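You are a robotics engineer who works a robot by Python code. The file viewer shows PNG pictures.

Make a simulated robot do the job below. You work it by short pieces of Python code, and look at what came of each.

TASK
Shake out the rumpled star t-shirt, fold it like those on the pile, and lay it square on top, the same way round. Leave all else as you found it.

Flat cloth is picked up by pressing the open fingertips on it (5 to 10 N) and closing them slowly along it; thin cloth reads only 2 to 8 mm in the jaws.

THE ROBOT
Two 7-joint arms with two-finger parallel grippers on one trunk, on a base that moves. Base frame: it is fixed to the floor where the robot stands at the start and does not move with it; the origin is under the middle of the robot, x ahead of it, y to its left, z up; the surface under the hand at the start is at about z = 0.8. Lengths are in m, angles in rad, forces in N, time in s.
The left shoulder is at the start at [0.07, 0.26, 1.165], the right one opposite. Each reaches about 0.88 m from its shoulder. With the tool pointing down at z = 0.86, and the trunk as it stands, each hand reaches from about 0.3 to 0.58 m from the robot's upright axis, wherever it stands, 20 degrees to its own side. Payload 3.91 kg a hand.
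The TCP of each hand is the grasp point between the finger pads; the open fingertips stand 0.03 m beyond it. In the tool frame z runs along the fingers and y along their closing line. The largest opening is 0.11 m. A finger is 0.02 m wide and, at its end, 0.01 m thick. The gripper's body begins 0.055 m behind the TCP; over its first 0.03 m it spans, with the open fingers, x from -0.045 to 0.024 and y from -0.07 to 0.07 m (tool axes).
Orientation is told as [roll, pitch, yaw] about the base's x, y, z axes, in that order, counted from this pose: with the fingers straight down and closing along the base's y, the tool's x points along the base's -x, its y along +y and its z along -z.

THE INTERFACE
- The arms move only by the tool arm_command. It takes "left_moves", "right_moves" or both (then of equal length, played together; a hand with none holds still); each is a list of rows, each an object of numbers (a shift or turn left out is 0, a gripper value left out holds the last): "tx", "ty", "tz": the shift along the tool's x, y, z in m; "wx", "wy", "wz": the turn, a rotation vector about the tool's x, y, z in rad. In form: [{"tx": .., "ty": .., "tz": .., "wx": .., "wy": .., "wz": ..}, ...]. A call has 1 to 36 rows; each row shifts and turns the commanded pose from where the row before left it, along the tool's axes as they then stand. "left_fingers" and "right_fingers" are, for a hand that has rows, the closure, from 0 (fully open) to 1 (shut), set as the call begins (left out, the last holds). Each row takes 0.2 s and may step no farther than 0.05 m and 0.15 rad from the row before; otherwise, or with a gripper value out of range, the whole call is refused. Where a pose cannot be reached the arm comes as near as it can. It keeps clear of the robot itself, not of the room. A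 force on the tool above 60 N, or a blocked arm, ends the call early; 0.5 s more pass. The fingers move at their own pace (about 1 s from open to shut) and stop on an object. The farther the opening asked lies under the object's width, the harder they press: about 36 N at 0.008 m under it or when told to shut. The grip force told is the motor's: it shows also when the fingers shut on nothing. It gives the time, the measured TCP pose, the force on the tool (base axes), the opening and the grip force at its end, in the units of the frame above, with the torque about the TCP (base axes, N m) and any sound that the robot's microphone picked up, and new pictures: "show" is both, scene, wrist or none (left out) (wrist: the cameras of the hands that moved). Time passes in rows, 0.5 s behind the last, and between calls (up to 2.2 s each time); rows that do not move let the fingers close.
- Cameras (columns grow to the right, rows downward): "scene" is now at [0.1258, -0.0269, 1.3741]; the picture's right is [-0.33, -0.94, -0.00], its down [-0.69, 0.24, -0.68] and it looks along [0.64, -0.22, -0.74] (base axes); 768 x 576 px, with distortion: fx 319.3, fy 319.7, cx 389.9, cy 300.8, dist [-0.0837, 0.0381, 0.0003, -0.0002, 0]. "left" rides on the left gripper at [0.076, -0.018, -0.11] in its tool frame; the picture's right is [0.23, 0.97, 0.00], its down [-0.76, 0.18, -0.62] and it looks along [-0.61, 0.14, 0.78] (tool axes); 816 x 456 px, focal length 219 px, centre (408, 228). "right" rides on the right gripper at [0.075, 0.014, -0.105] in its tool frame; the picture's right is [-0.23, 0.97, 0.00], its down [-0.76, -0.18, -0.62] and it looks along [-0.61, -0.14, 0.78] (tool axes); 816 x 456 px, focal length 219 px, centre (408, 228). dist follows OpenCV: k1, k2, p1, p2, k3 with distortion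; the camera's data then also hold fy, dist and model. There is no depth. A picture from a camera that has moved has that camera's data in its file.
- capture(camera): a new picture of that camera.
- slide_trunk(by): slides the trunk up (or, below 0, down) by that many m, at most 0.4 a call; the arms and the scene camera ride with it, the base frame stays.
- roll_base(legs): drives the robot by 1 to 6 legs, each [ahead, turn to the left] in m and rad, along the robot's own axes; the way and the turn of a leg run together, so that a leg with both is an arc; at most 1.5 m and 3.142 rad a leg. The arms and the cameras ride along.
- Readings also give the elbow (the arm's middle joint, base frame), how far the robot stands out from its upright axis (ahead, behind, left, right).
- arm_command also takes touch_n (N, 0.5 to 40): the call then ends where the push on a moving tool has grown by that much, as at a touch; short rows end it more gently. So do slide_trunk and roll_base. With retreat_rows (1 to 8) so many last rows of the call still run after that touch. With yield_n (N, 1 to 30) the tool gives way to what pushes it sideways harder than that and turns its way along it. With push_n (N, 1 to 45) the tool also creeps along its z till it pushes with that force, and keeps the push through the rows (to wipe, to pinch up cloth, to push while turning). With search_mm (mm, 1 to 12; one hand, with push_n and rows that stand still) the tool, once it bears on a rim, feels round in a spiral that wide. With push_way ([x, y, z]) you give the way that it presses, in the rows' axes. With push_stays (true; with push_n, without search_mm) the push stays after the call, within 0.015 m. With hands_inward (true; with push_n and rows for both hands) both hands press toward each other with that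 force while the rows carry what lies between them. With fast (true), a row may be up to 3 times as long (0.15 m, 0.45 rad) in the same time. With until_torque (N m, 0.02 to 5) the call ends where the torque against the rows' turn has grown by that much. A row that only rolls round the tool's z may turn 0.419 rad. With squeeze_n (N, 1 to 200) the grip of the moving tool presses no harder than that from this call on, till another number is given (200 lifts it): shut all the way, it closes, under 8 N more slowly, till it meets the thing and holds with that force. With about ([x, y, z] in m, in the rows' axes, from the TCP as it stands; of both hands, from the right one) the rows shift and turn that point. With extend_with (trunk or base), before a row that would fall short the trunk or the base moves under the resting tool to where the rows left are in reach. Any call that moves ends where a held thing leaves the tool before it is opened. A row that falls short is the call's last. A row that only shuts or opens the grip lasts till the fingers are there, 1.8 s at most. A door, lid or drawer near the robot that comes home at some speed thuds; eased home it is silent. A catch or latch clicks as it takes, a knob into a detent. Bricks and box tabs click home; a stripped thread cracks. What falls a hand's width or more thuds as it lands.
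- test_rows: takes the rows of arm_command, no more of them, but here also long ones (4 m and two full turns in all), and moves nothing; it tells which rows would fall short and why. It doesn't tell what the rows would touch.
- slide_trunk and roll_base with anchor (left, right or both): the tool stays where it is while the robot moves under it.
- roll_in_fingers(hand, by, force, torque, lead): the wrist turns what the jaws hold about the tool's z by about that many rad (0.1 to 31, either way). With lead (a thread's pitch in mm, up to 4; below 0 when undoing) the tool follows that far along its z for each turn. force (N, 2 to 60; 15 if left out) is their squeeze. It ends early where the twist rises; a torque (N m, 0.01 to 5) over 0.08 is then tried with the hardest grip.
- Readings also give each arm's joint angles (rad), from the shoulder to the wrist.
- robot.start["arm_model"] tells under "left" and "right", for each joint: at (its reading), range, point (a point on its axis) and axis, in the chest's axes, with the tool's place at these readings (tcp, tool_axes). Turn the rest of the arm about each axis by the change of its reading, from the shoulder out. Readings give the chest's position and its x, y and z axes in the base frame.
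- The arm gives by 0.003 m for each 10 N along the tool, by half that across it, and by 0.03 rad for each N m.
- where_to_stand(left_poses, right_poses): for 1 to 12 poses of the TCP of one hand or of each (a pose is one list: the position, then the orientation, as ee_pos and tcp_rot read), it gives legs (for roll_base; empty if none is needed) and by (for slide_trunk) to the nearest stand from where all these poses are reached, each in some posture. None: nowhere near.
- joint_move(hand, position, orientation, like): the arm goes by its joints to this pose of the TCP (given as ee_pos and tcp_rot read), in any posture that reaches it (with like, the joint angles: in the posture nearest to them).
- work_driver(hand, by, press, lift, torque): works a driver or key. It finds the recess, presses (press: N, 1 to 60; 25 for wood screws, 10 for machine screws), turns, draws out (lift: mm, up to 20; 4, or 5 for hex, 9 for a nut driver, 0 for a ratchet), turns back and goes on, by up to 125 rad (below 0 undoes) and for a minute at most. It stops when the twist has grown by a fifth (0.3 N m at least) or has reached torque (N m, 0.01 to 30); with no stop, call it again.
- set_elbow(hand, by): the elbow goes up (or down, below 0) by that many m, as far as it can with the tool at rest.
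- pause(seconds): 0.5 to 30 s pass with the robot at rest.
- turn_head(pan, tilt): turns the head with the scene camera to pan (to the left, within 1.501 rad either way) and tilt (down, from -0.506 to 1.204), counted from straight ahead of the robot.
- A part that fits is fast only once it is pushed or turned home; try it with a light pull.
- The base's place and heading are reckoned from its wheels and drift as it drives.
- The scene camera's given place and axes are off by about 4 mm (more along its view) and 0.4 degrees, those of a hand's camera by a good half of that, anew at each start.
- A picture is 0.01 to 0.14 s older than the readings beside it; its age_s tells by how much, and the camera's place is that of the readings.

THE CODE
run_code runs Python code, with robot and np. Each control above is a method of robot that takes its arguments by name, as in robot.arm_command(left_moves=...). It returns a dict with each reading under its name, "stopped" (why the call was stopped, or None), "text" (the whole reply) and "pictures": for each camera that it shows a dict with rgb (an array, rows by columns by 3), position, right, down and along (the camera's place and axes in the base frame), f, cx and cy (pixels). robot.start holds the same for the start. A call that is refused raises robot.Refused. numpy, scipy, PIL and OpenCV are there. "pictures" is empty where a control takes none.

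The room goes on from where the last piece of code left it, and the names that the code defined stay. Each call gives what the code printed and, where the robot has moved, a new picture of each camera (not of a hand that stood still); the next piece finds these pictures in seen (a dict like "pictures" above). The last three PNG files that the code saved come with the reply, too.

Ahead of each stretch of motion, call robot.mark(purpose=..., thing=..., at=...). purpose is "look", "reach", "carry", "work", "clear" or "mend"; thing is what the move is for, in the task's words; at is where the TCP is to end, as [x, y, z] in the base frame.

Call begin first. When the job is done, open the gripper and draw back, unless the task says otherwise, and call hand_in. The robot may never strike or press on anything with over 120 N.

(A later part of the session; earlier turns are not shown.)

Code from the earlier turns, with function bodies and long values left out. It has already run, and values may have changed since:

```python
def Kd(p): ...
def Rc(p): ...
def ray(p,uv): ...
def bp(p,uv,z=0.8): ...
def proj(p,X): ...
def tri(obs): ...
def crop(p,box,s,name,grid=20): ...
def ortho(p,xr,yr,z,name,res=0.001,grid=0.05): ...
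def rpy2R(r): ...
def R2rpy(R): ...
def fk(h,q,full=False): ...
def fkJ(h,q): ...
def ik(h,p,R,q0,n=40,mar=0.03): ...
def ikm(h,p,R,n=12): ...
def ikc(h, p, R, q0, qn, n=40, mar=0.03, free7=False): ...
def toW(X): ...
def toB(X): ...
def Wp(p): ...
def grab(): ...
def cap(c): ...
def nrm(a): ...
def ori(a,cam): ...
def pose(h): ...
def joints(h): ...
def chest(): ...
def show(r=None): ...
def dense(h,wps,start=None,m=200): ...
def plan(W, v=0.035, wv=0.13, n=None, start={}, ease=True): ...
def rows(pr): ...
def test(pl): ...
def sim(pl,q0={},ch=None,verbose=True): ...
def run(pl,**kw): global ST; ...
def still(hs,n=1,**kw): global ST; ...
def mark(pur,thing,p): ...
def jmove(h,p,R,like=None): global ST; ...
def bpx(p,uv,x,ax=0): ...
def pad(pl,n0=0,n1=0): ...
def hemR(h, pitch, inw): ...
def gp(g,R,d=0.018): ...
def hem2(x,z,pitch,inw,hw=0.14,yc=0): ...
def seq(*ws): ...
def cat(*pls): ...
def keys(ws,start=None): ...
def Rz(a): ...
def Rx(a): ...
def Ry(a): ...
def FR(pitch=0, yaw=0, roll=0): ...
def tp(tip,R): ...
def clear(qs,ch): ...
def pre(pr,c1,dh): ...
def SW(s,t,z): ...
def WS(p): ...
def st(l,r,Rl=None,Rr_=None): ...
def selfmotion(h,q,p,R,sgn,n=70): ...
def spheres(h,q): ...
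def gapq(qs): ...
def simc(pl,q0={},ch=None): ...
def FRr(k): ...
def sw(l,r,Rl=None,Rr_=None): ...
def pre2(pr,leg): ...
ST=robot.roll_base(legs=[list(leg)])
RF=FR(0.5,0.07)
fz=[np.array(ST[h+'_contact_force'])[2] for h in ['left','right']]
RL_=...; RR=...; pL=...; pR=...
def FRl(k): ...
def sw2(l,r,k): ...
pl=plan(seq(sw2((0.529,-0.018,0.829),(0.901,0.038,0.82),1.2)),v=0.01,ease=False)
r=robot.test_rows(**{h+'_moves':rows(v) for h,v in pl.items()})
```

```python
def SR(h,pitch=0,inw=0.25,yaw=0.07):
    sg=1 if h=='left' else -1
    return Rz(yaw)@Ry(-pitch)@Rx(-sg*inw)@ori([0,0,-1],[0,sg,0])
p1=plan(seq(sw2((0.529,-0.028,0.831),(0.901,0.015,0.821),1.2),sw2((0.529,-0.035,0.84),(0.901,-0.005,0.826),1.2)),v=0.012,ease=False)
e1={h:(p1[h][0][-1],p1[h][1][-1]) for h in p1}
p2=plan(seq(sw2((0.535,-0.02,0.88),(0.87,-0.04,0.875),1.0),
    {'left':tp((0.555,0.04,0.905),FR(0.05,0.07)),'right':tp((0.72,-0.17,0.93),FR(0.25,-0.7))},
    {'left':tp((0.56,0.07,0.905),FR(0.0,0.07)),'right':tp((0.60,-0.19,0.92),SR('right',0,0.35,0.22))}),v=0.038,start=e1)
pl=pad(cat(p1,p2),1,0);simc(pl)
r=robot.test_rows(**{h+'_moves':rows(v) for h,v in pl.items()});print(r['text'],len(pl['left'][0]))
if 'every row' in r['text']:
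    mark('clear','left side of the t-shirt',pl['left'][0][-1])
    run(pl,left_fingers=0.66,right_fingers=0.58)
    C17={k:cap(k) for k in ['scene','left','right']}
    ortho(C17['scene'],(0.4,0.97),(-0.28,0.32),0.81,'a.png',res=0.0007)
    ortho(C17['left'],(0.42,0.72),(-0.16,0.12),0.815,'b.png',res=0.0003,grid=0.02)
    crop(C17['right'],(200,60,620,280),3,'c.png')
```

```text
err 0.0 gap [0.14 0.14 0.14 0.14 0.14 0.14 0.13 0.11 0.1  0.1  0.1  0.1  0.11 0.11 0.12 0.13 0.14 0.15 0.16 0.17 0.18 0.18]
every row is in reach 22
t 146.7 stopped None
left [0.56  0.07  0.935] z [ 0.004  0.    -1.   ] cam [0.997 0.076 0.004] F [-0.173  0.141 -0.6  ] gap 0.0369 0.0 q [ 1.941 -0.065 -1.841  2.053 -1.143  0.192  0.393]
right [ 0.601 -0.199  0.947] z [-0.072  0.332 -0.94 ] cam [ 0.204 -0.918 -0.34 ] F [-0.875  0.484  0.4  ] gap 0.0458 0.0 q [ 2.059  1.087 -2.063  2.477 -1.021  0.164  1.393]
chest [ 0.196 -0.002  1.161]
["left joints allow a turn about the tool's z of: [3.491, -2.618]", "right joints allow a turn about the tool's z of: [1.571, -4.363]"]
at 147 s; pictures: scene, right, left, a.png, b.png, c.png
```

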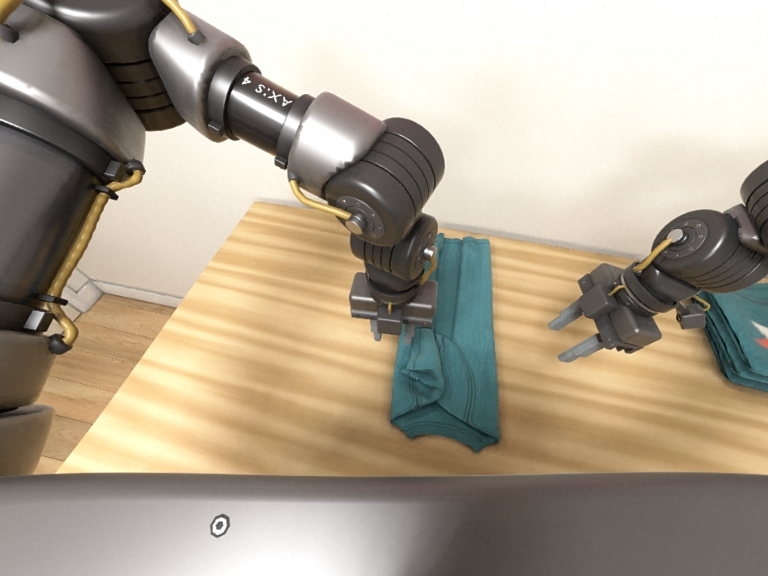

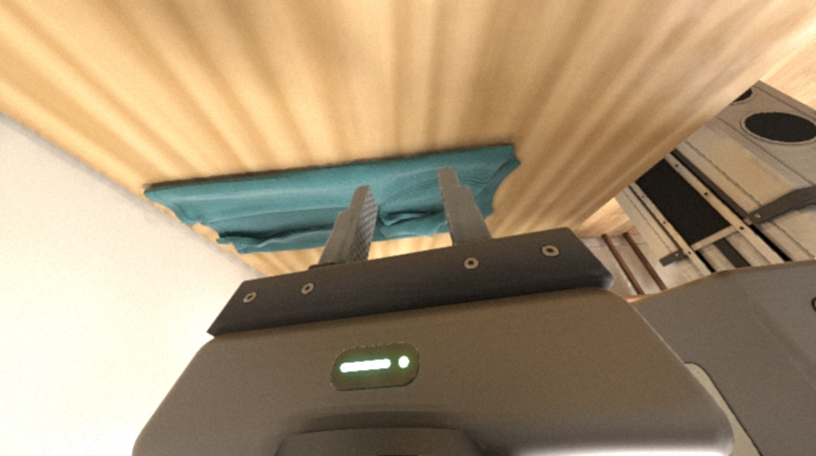

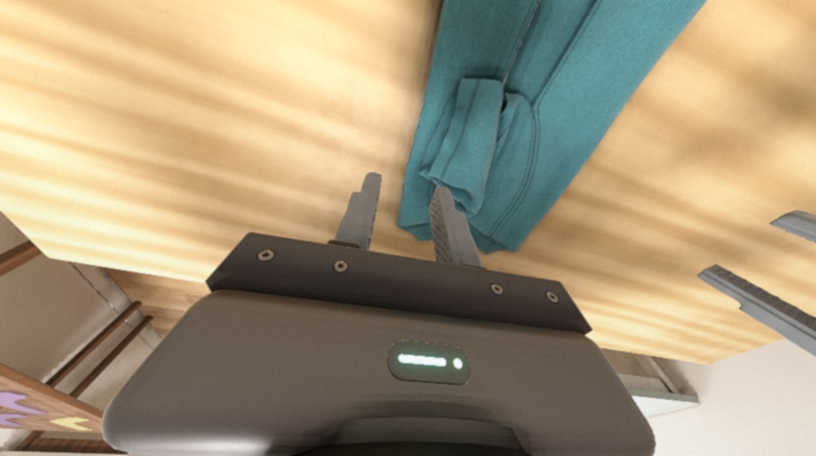

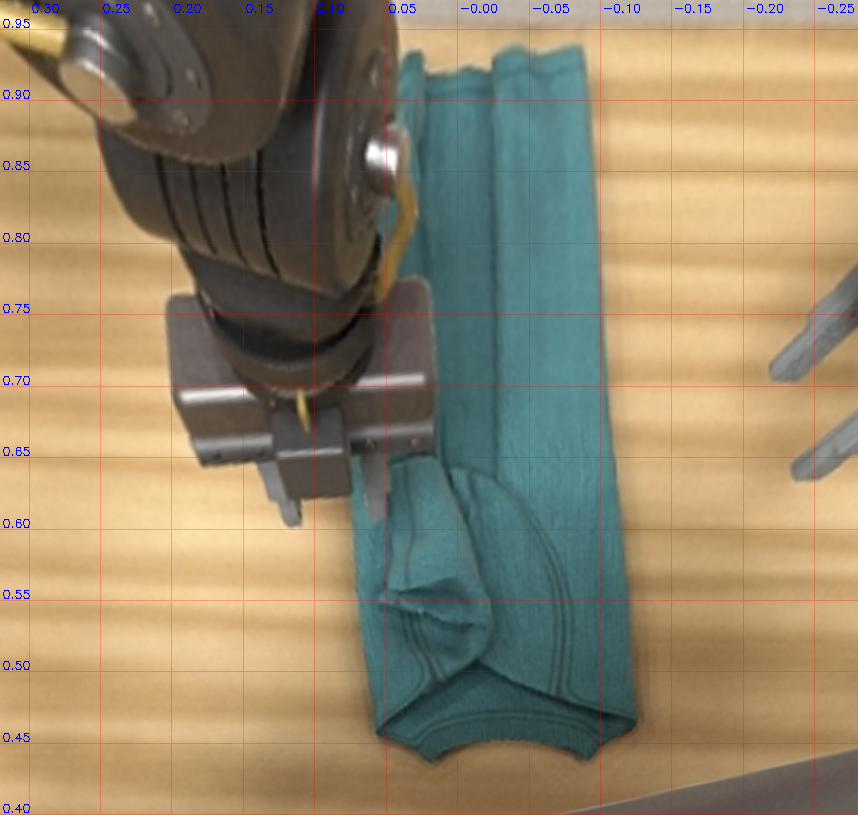

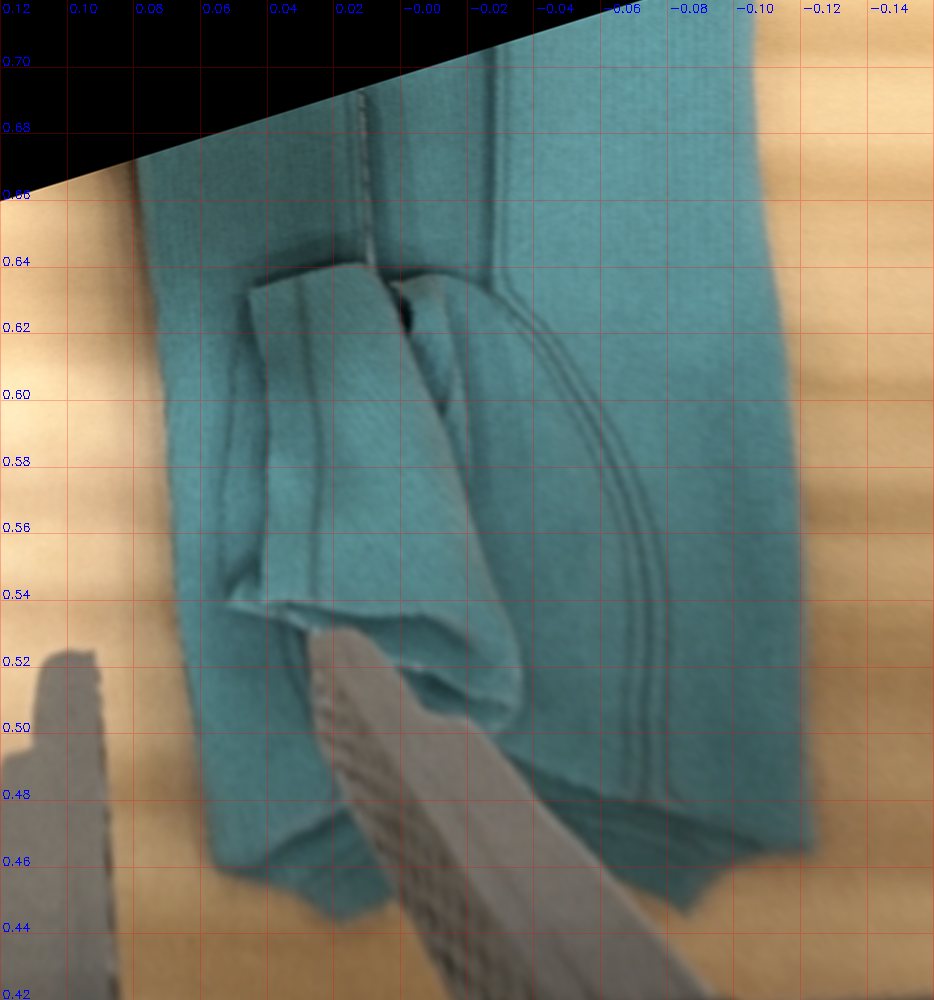

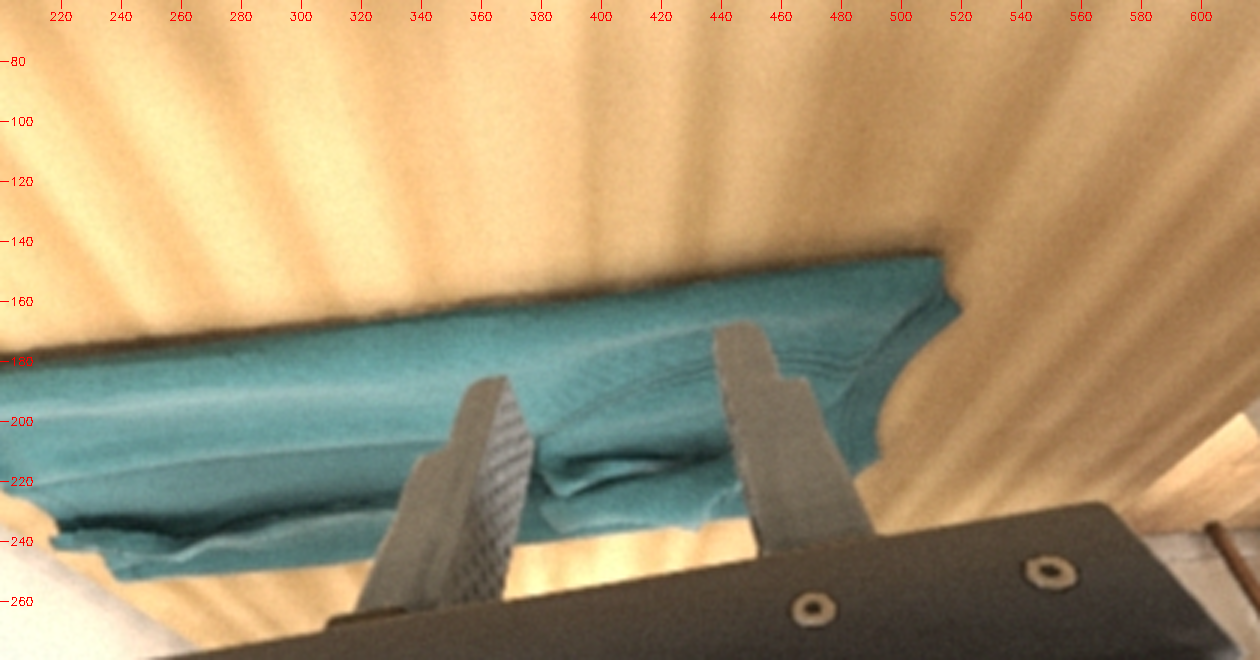

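```python
def o2(p,x,y,z): return proj(p,[x,y,z])[0]
s,l=C17['scene'],C17['left']
for nm,a,b in [('top corner',(0.551,0.054),(0.539,0.053)),('upper ply corner',(0.558,0.047),(0.543,0.042)),('lower corner',(0.648,0.049),(0.633,0.045)),('fold far',(0.651,0.018),(0.641,0.010)),('collar L',(0.437,0.017),(0.443,0.017)),('collar R',(0.438,-0.092),(0.446,-0.086))]:
    print(nm,tri([(s,o2(s,*a,0.81)),(l,o2(l,*b,0.815))]))
print(tri([(C17['right'],(432,236)),(l,o2(l,0.539,0.053,0.815))]))
crop(l,(390,60,560,260),5,'a.png');crop(s,(370,310,510,460),6,'b.png')
```

```text
top corner (array([0.544, 0.054, 0.826]), [array([-0.6,  0. ]), array([0.9, 0. ])])
upper ply corner (array([0.549, 0.046, 0.831]), [array([ 0.2, -0. ]), array([-0.3, -0. ])])
lower corner (array([0.633, 0.049, 0.834]), [array([-0.3,  0.1]), array([ 0.8, -0.1])])
fold far (array([0.64 , 0.017, 0.83 ]), [array([ 0.7, -0.3]), array([-2. ,  0.4])])
collar L (array([0.438, 0.016, 0.809]), [array([ 0.6, -0.1]), array([-0.7, -0. ])])
collar R (array([ 0.439, -0.093,  0.806]), [array([ 0., -0.]), array([-0., -0.])])
(array([0.544, 0.054, 0.82 ]), [array([1.3, 0.4]), array([ 0.8, -2.3])])
at 147 s; pictures: a.png, b.png
```

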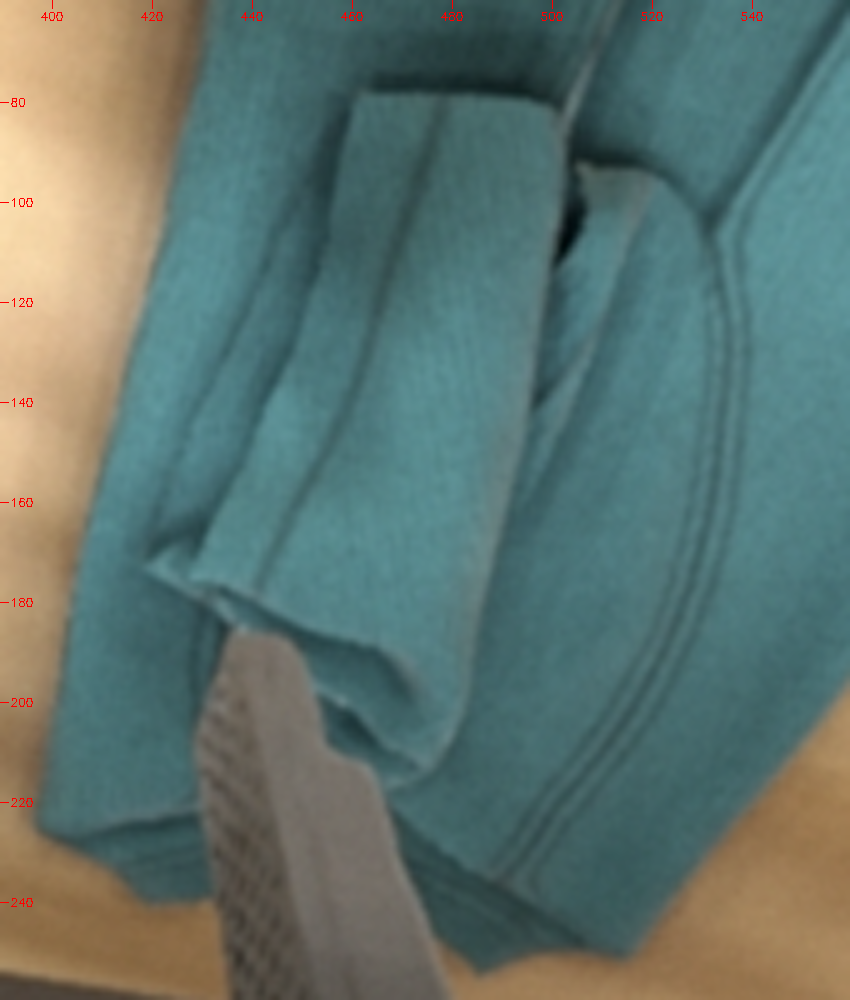

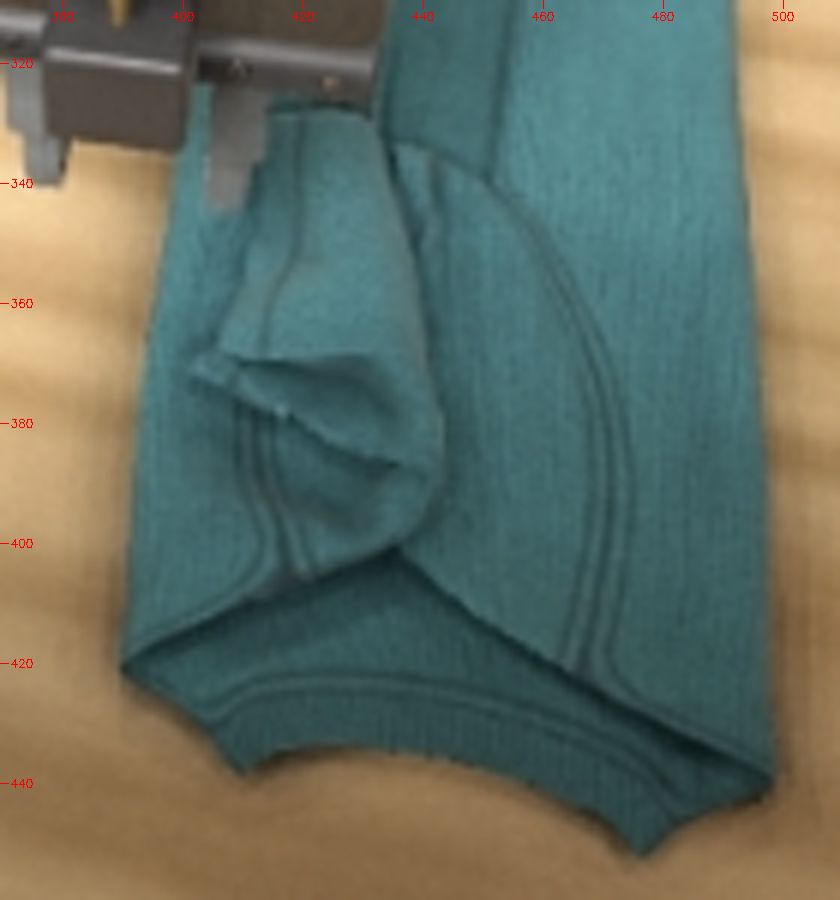

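```python
RS=FR(0,0.07,-0.9)
pl=plan({'left':[tp((0.557,0.085,0.86),FR(0,0.07,-0.75)),tp((0.557,0.066,0.831),RS),tp((0.559,0.027,0.8305),RS)]},v=0.014,wv=0.14);simc(pl)
r=robot.test_rows(**{h+'_moves':rows(v) for h,v in pl.items()});print(r['text'],len(pl['left'][0]))
if 'every row' in r['text']:
    mark('reach','left sleeve of the t-shirt',pl['left'][0][-1])
    run(pl,left_fingers=0.77)
    C18={k:cap(k) for k in ['scene','left','right']}
    crop(C18['left'],(280,60,540,260),4,'a.png');crop(C18['scene'],(350,300,510,460),6,'b.png')
```

```text
err 0.0 gap [0.18 0.19 0.21 0.23 0.25 0.26 0.27 0.27 0.26 0.26 0.24 0.23 0.22]
every row is in reach 13
t 149.5 stopped None
left [0.557 0.05  0.849] z [ 0.048 -0.779 -0.626] cam [ 0.998  0.065 -0.004] F [-1.424 -1.955 -3.4  ] gap 0.0249 0.0 q [ 1.314  0.475 -1.812  2.107 -0.473 -0.155 -0.358]
right [ 0.602 -0.199  0.947] z [-0.071  0.332 -0.941] cam [ 0.204 -0.918 -0.339] F [-1.017  0.311 -0.1  ] gap 0.0458 0.1 q [ 2.059  1.086 -2.063  2.475 -1.023  0.162  1.393]
chest [ 0.196 -0.002  1.162]
["left joints allow a turn about the tool's z of: [2.618, -3.316]"]
at 150 s; pictures: scene, left, a.png, b.png
```

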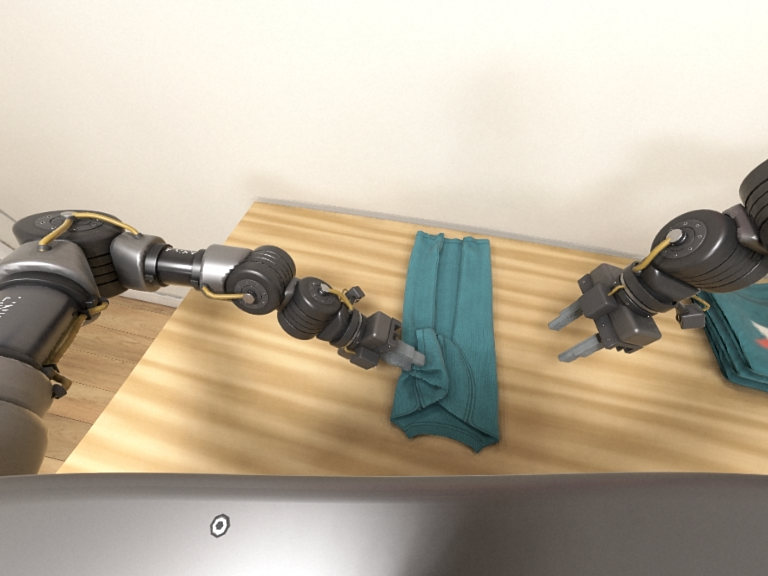

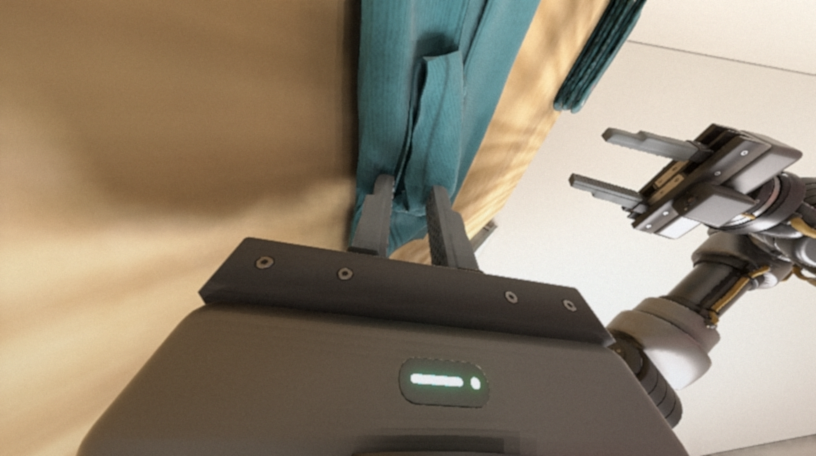

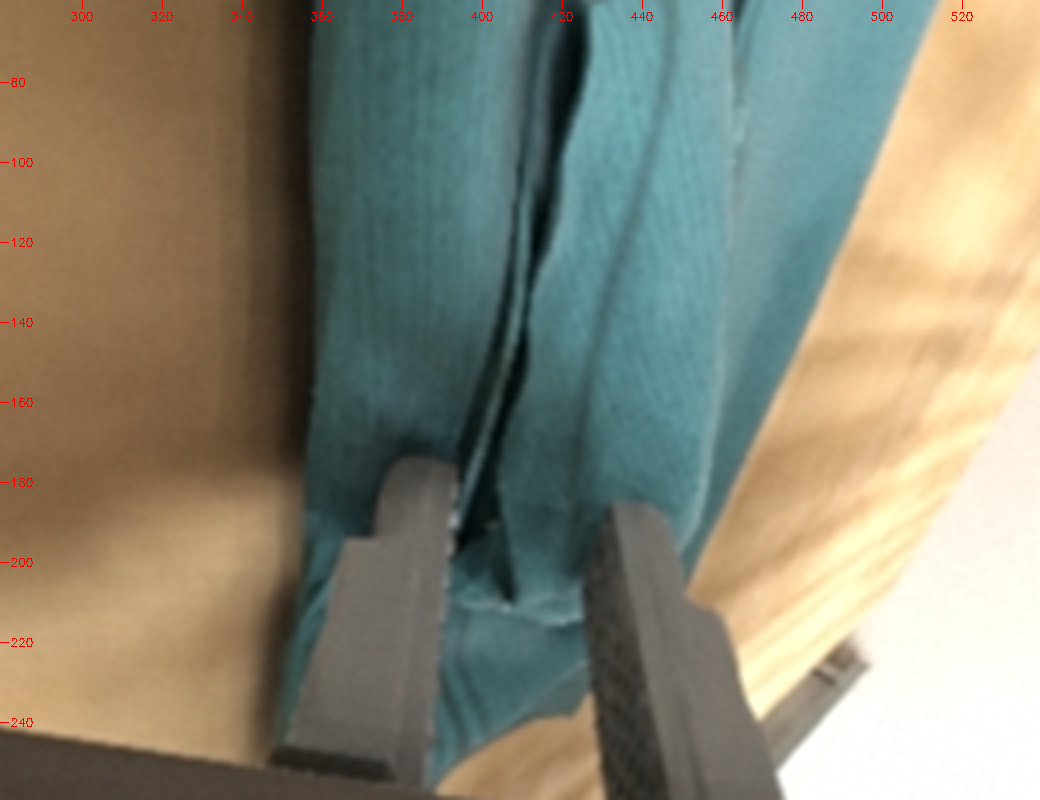

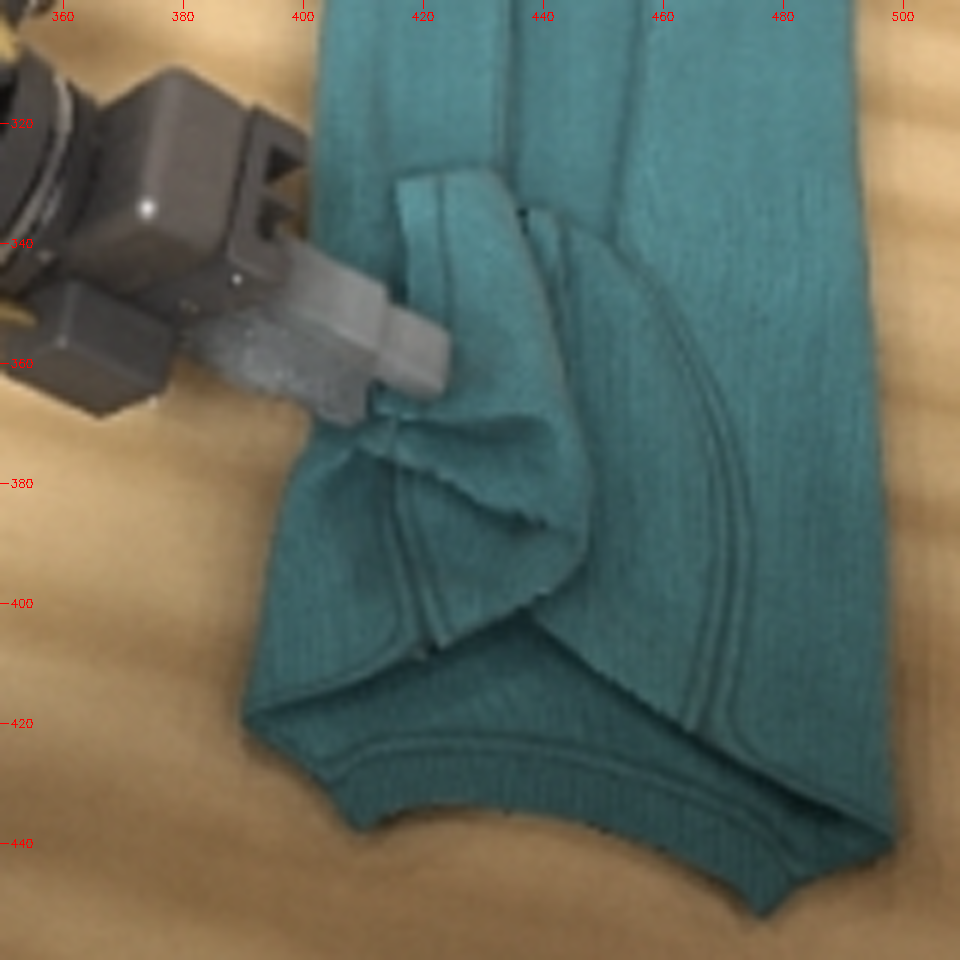

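```python
p,R=pose('left');tip=p+0.03*R[:,2]
for uv in [(405,190),(395,188),(407,209),(424,190)]:
    for x in [0.55,0.565]:
        X=bpx(C18['left'],[uv],x)[0];print(uv,X,(X-tip)@R)
run(plan({'left':[tp((0.56,0.015,0.8335),RS)]},n=3,ease=False))
still(['left'],1,left_fingers=1.0)
C18={k:cap(k) for k in ['scene','left']}
crop(C18['left'],(280,60,540,260),4,'a.png');crop(C18['scene'],(350,300,510,460),6,'b.png')
```

```text
(405, 190) [0.55  0.014 0.815] [-0.009 -0.004  0.019]
(405, 190) [0.565 0.041 0.832] [ 0.008 -0.008 -0.012]
(395, 188) [0.55  0.02  0.809] [-0.008 -0.012  0.018]
(395, 188) [0.565 0.046 0.827] [ 0.008 -0.014 -0.013]
(407, 209) [0.55  0.036 0.834] [-0.008 -0.003 -0.01 ]
(407, 209) [0.565 0.059 0.847] [ 0.009 -0.006 -0.035]
(424, 190) [ 0.55  -0.003  0.822] [-0.01   0.012  0.028]
(424, 190) [0.565 0.028 0.838] [ 0.007  0.006 -0.005]
t 150.5 stopped None
left [0.559 0.039 0.852] z [ 0.056 -0.783 -0.62 ] cam [ 0.997  0.074 -0.004] F [-0.987 -2.197 -3.6  ] gap 0.0249 0.2 q [ 1.311  0.449 -1.801  2.1   -0.473 -0.173 -0.339]
right [ 0.602 -0.199  0.947] z [-0.071  0.332 -0.941] cam [ 0.202 -0.919 -0.339] F [-0.976  0.22  -0.1  ] gap 0.0458 0.0 q [ 2.059  1.086 -2.063  2.475 -1.023  0.162  1.393]
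chest [ 0.196 -0.002  1.162]
["left joints allow a turn about the tool's z of: [2.618, -3.316]"]
t 151.3 stopped None
left [0.559 0.039 0.853] z [ 0.056 -0.783 -0.62 ] cam [ 0.997  0.074 -0.004] F [-1.078 -2.238 -3.6  ] gap 0.0025 36.0 q [ 1.312  0.449 -1.799  2.101 -0.475 -0.173 -0.335]
right [ 0.602 -0.198  0.947] z [-0.071  0.332 -0.941] cam [ 0.202 -0.919 -0.339] F [-0.761 -0.013  0.1  ] gap 0.0458 0.0 q [ 2.059  1.086 -2.063  2.475 -1.023  0.162  1.393]
chest [ 0.196 -0.002  1.162]
["left joints allow a turn about the tool's z of: [2.618, -3.316]"]
at 151 s; pictures: scene, left, a.png, b.png
```

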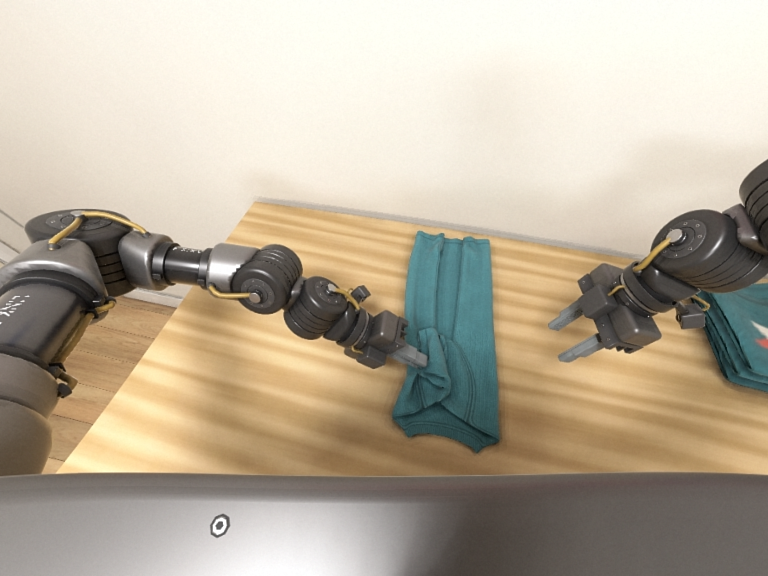

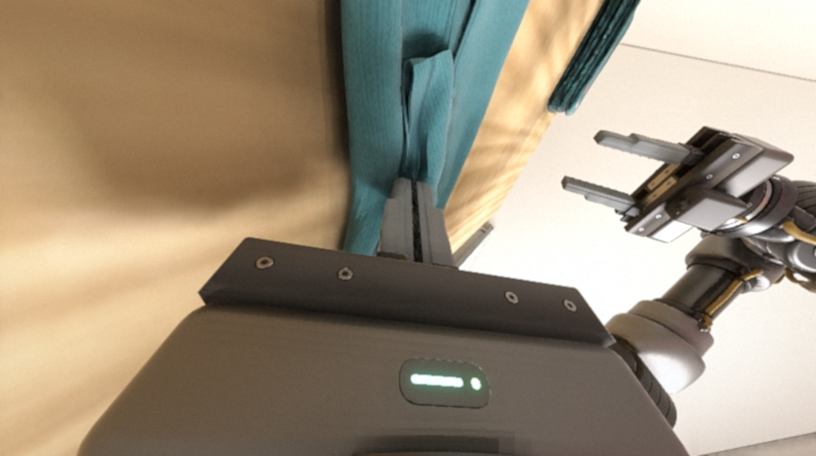

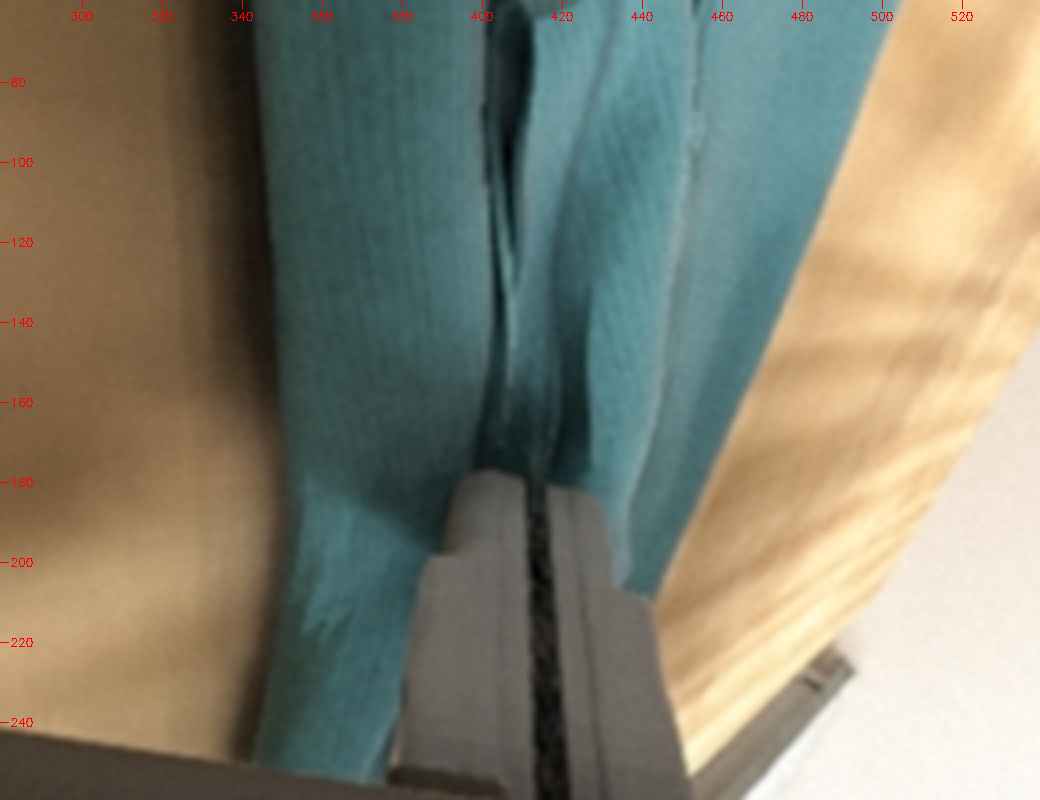

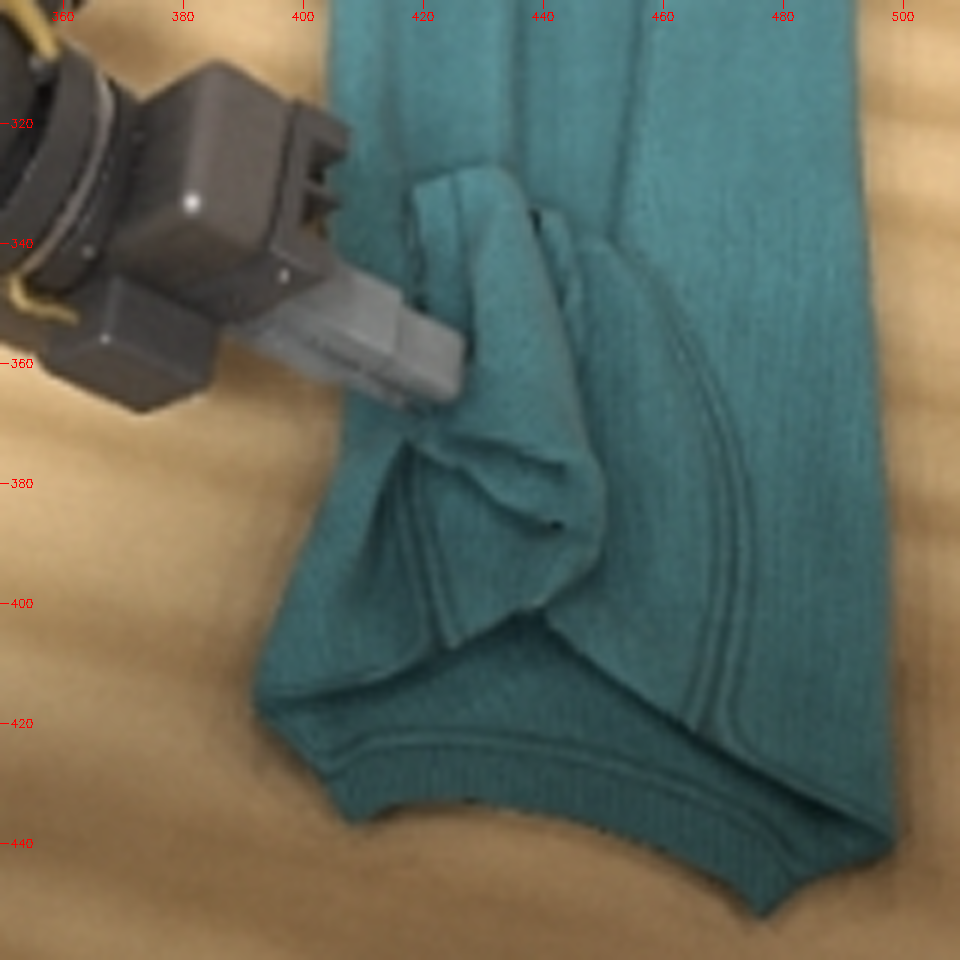

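```python
mark('work','turn the left sleeve over flat',(0.56,0.05,0.90))
pl=plan({'left':[tp((0.56,0.028,0.85),FR(0,0.07,-0.8)),tp((0.56,0.035,0.878),FR(0,0.07,-0.6))]},v=0.012)
run(pl)
C18={k:cap(k) for k in ['scene','left','right']}
crop(C18['left'],(240,40,540,260),4,'a.png');crop(C18['scene'],(350,300,510,460),6,'b.png');ortho(C18['scene'],(0.4,0.97),(-0.28,0.32),0.81,'c.png',res=0.0007)
```

```text
t 152.9 stopped None
left [0.558 0.052 0.902] z [ 0.045 -0.562 -0.826] cam [0.998 0.069 0.007] F [-0.99  -1.212 -2.6  ] gap 0.0025 36.0 q [ 1.621  0.302 -1.808  2.189 -0.761 -0.161  0.07 ]
right [ 0.601 -0.198  0.947] z [-0.071  0.332 -0.941] cam [ 0.204 -0.918 -0.339] F [-1.076 -0.045  0.1  ] gap 0.0458 0.2 q [ 2.059  1.086 -2.063  2.475 -1.023  0.162  1.393]
chest [ 0.196 -0.002  1.162]
["left joints allow a turn about the tool's z of: [2.967, -2.967]"]
at 153 s; pictures: scene, left, a.png, b.png, c.png
```

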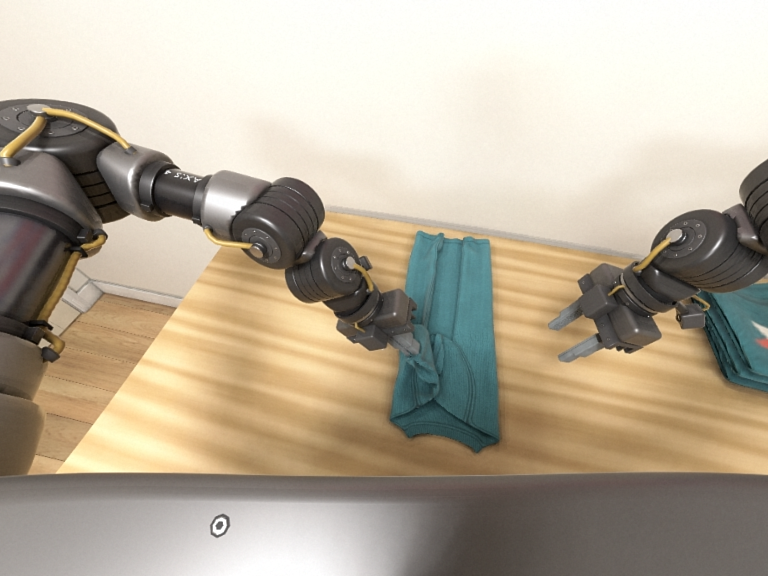

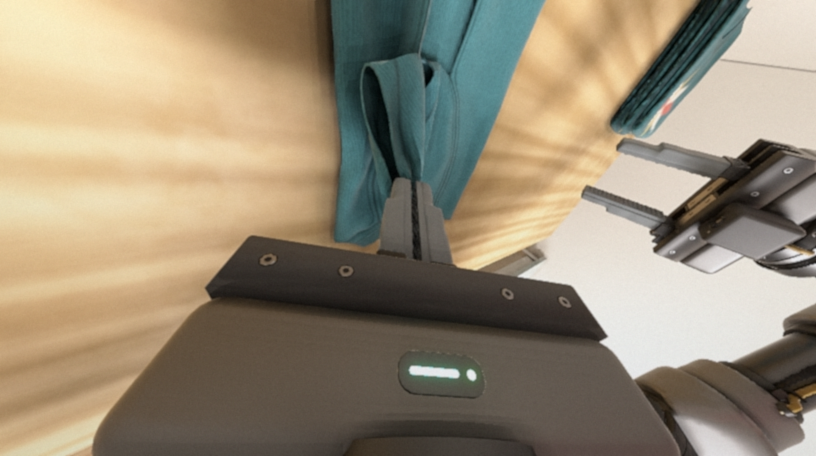

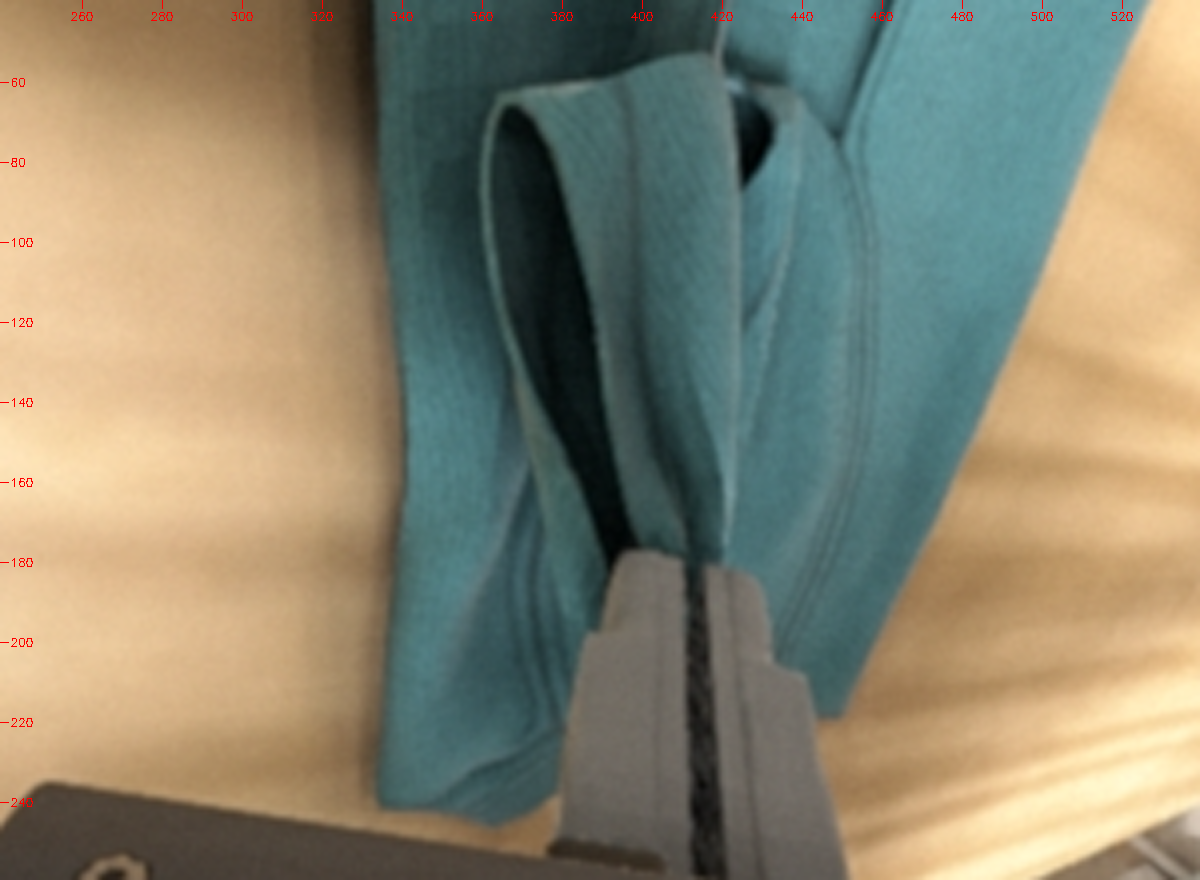

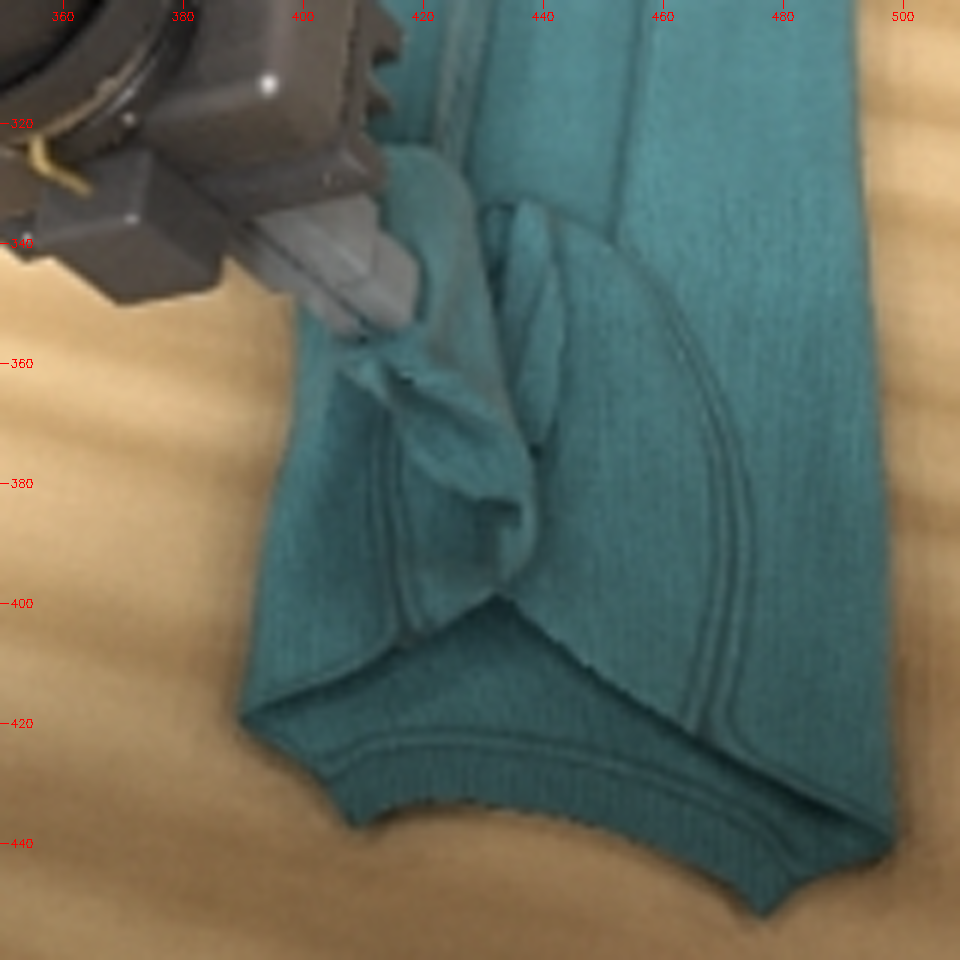

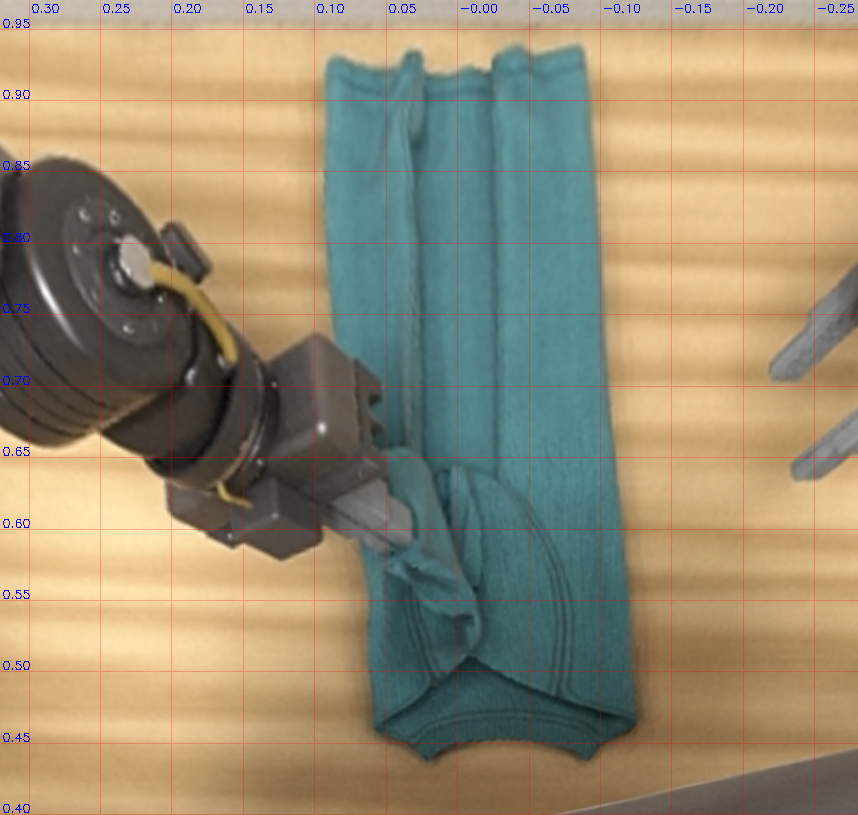

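```python
pl=plan({'left':[tp((0.568,0.0,0.888),FR(0,0.07,-0.45)),tp((0.578,-0.04,0.868),FR(0.05,0.07,-0.35)),tp((0.585,-0.064,0.836),FR(0.1,0.07,-0.3))]},v=0.014);simc(pl)
r=robot.test_rows(**{h+'_moves':rows(v) for h,v in pl.items()});print(r['text'],len(pl['left'][0]))
if 'every row' in r['text']:
    mark('work','turn the left sleeve over flat',pl['left'][0][-1])
    run(pl)
    C18={k:cap(k) for k in ['scene','left','right']}
    crop(C18['left'],(200,0,540,260),3,'a.png');ortho(C18['left'],(0.42,0.72),(-0.16,0.12),0.812,'b.png',res=0.0003,grid=0.02);crop(C18['right'],(250,100,560,260),4,'c.png')
```

```text
err 0.0 gap [0.21 0.2  0.19 0.17 0.16 0.14 0.13 0.11 0.1  0.09 0.08 0.07]
every row is in reach 12
t 155.7 stopped None
left [ 0.581 -0.055  0.865] z [ 0.123 -0.291 -0.949] cam [0.99  0.1   0.098] F [-0.475 -0.652 -1.5  ] gap 0.0025 36.3 q [ 1.7   -0.216 -1.878  1.848 -0.96  -0.164  0.328]
right [ 0.601 -0.199  0.947] z [-0.071  0.332 -0.941] cam [ 0.202 -0.919 -0.339] F [-0.784  0.525  0.2  ] gap 0.0458 0.0 q [ 2.056  1.086 -2.065  2.475 -1.021  0.159  1.391]
chest [ 0.196 -0.002  1.163]
["left joints allow a turn about the tool's z of: [3.316, -2.793]"]
at 156 s; pictures: scene, left, a.png, b.png, c.png
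```

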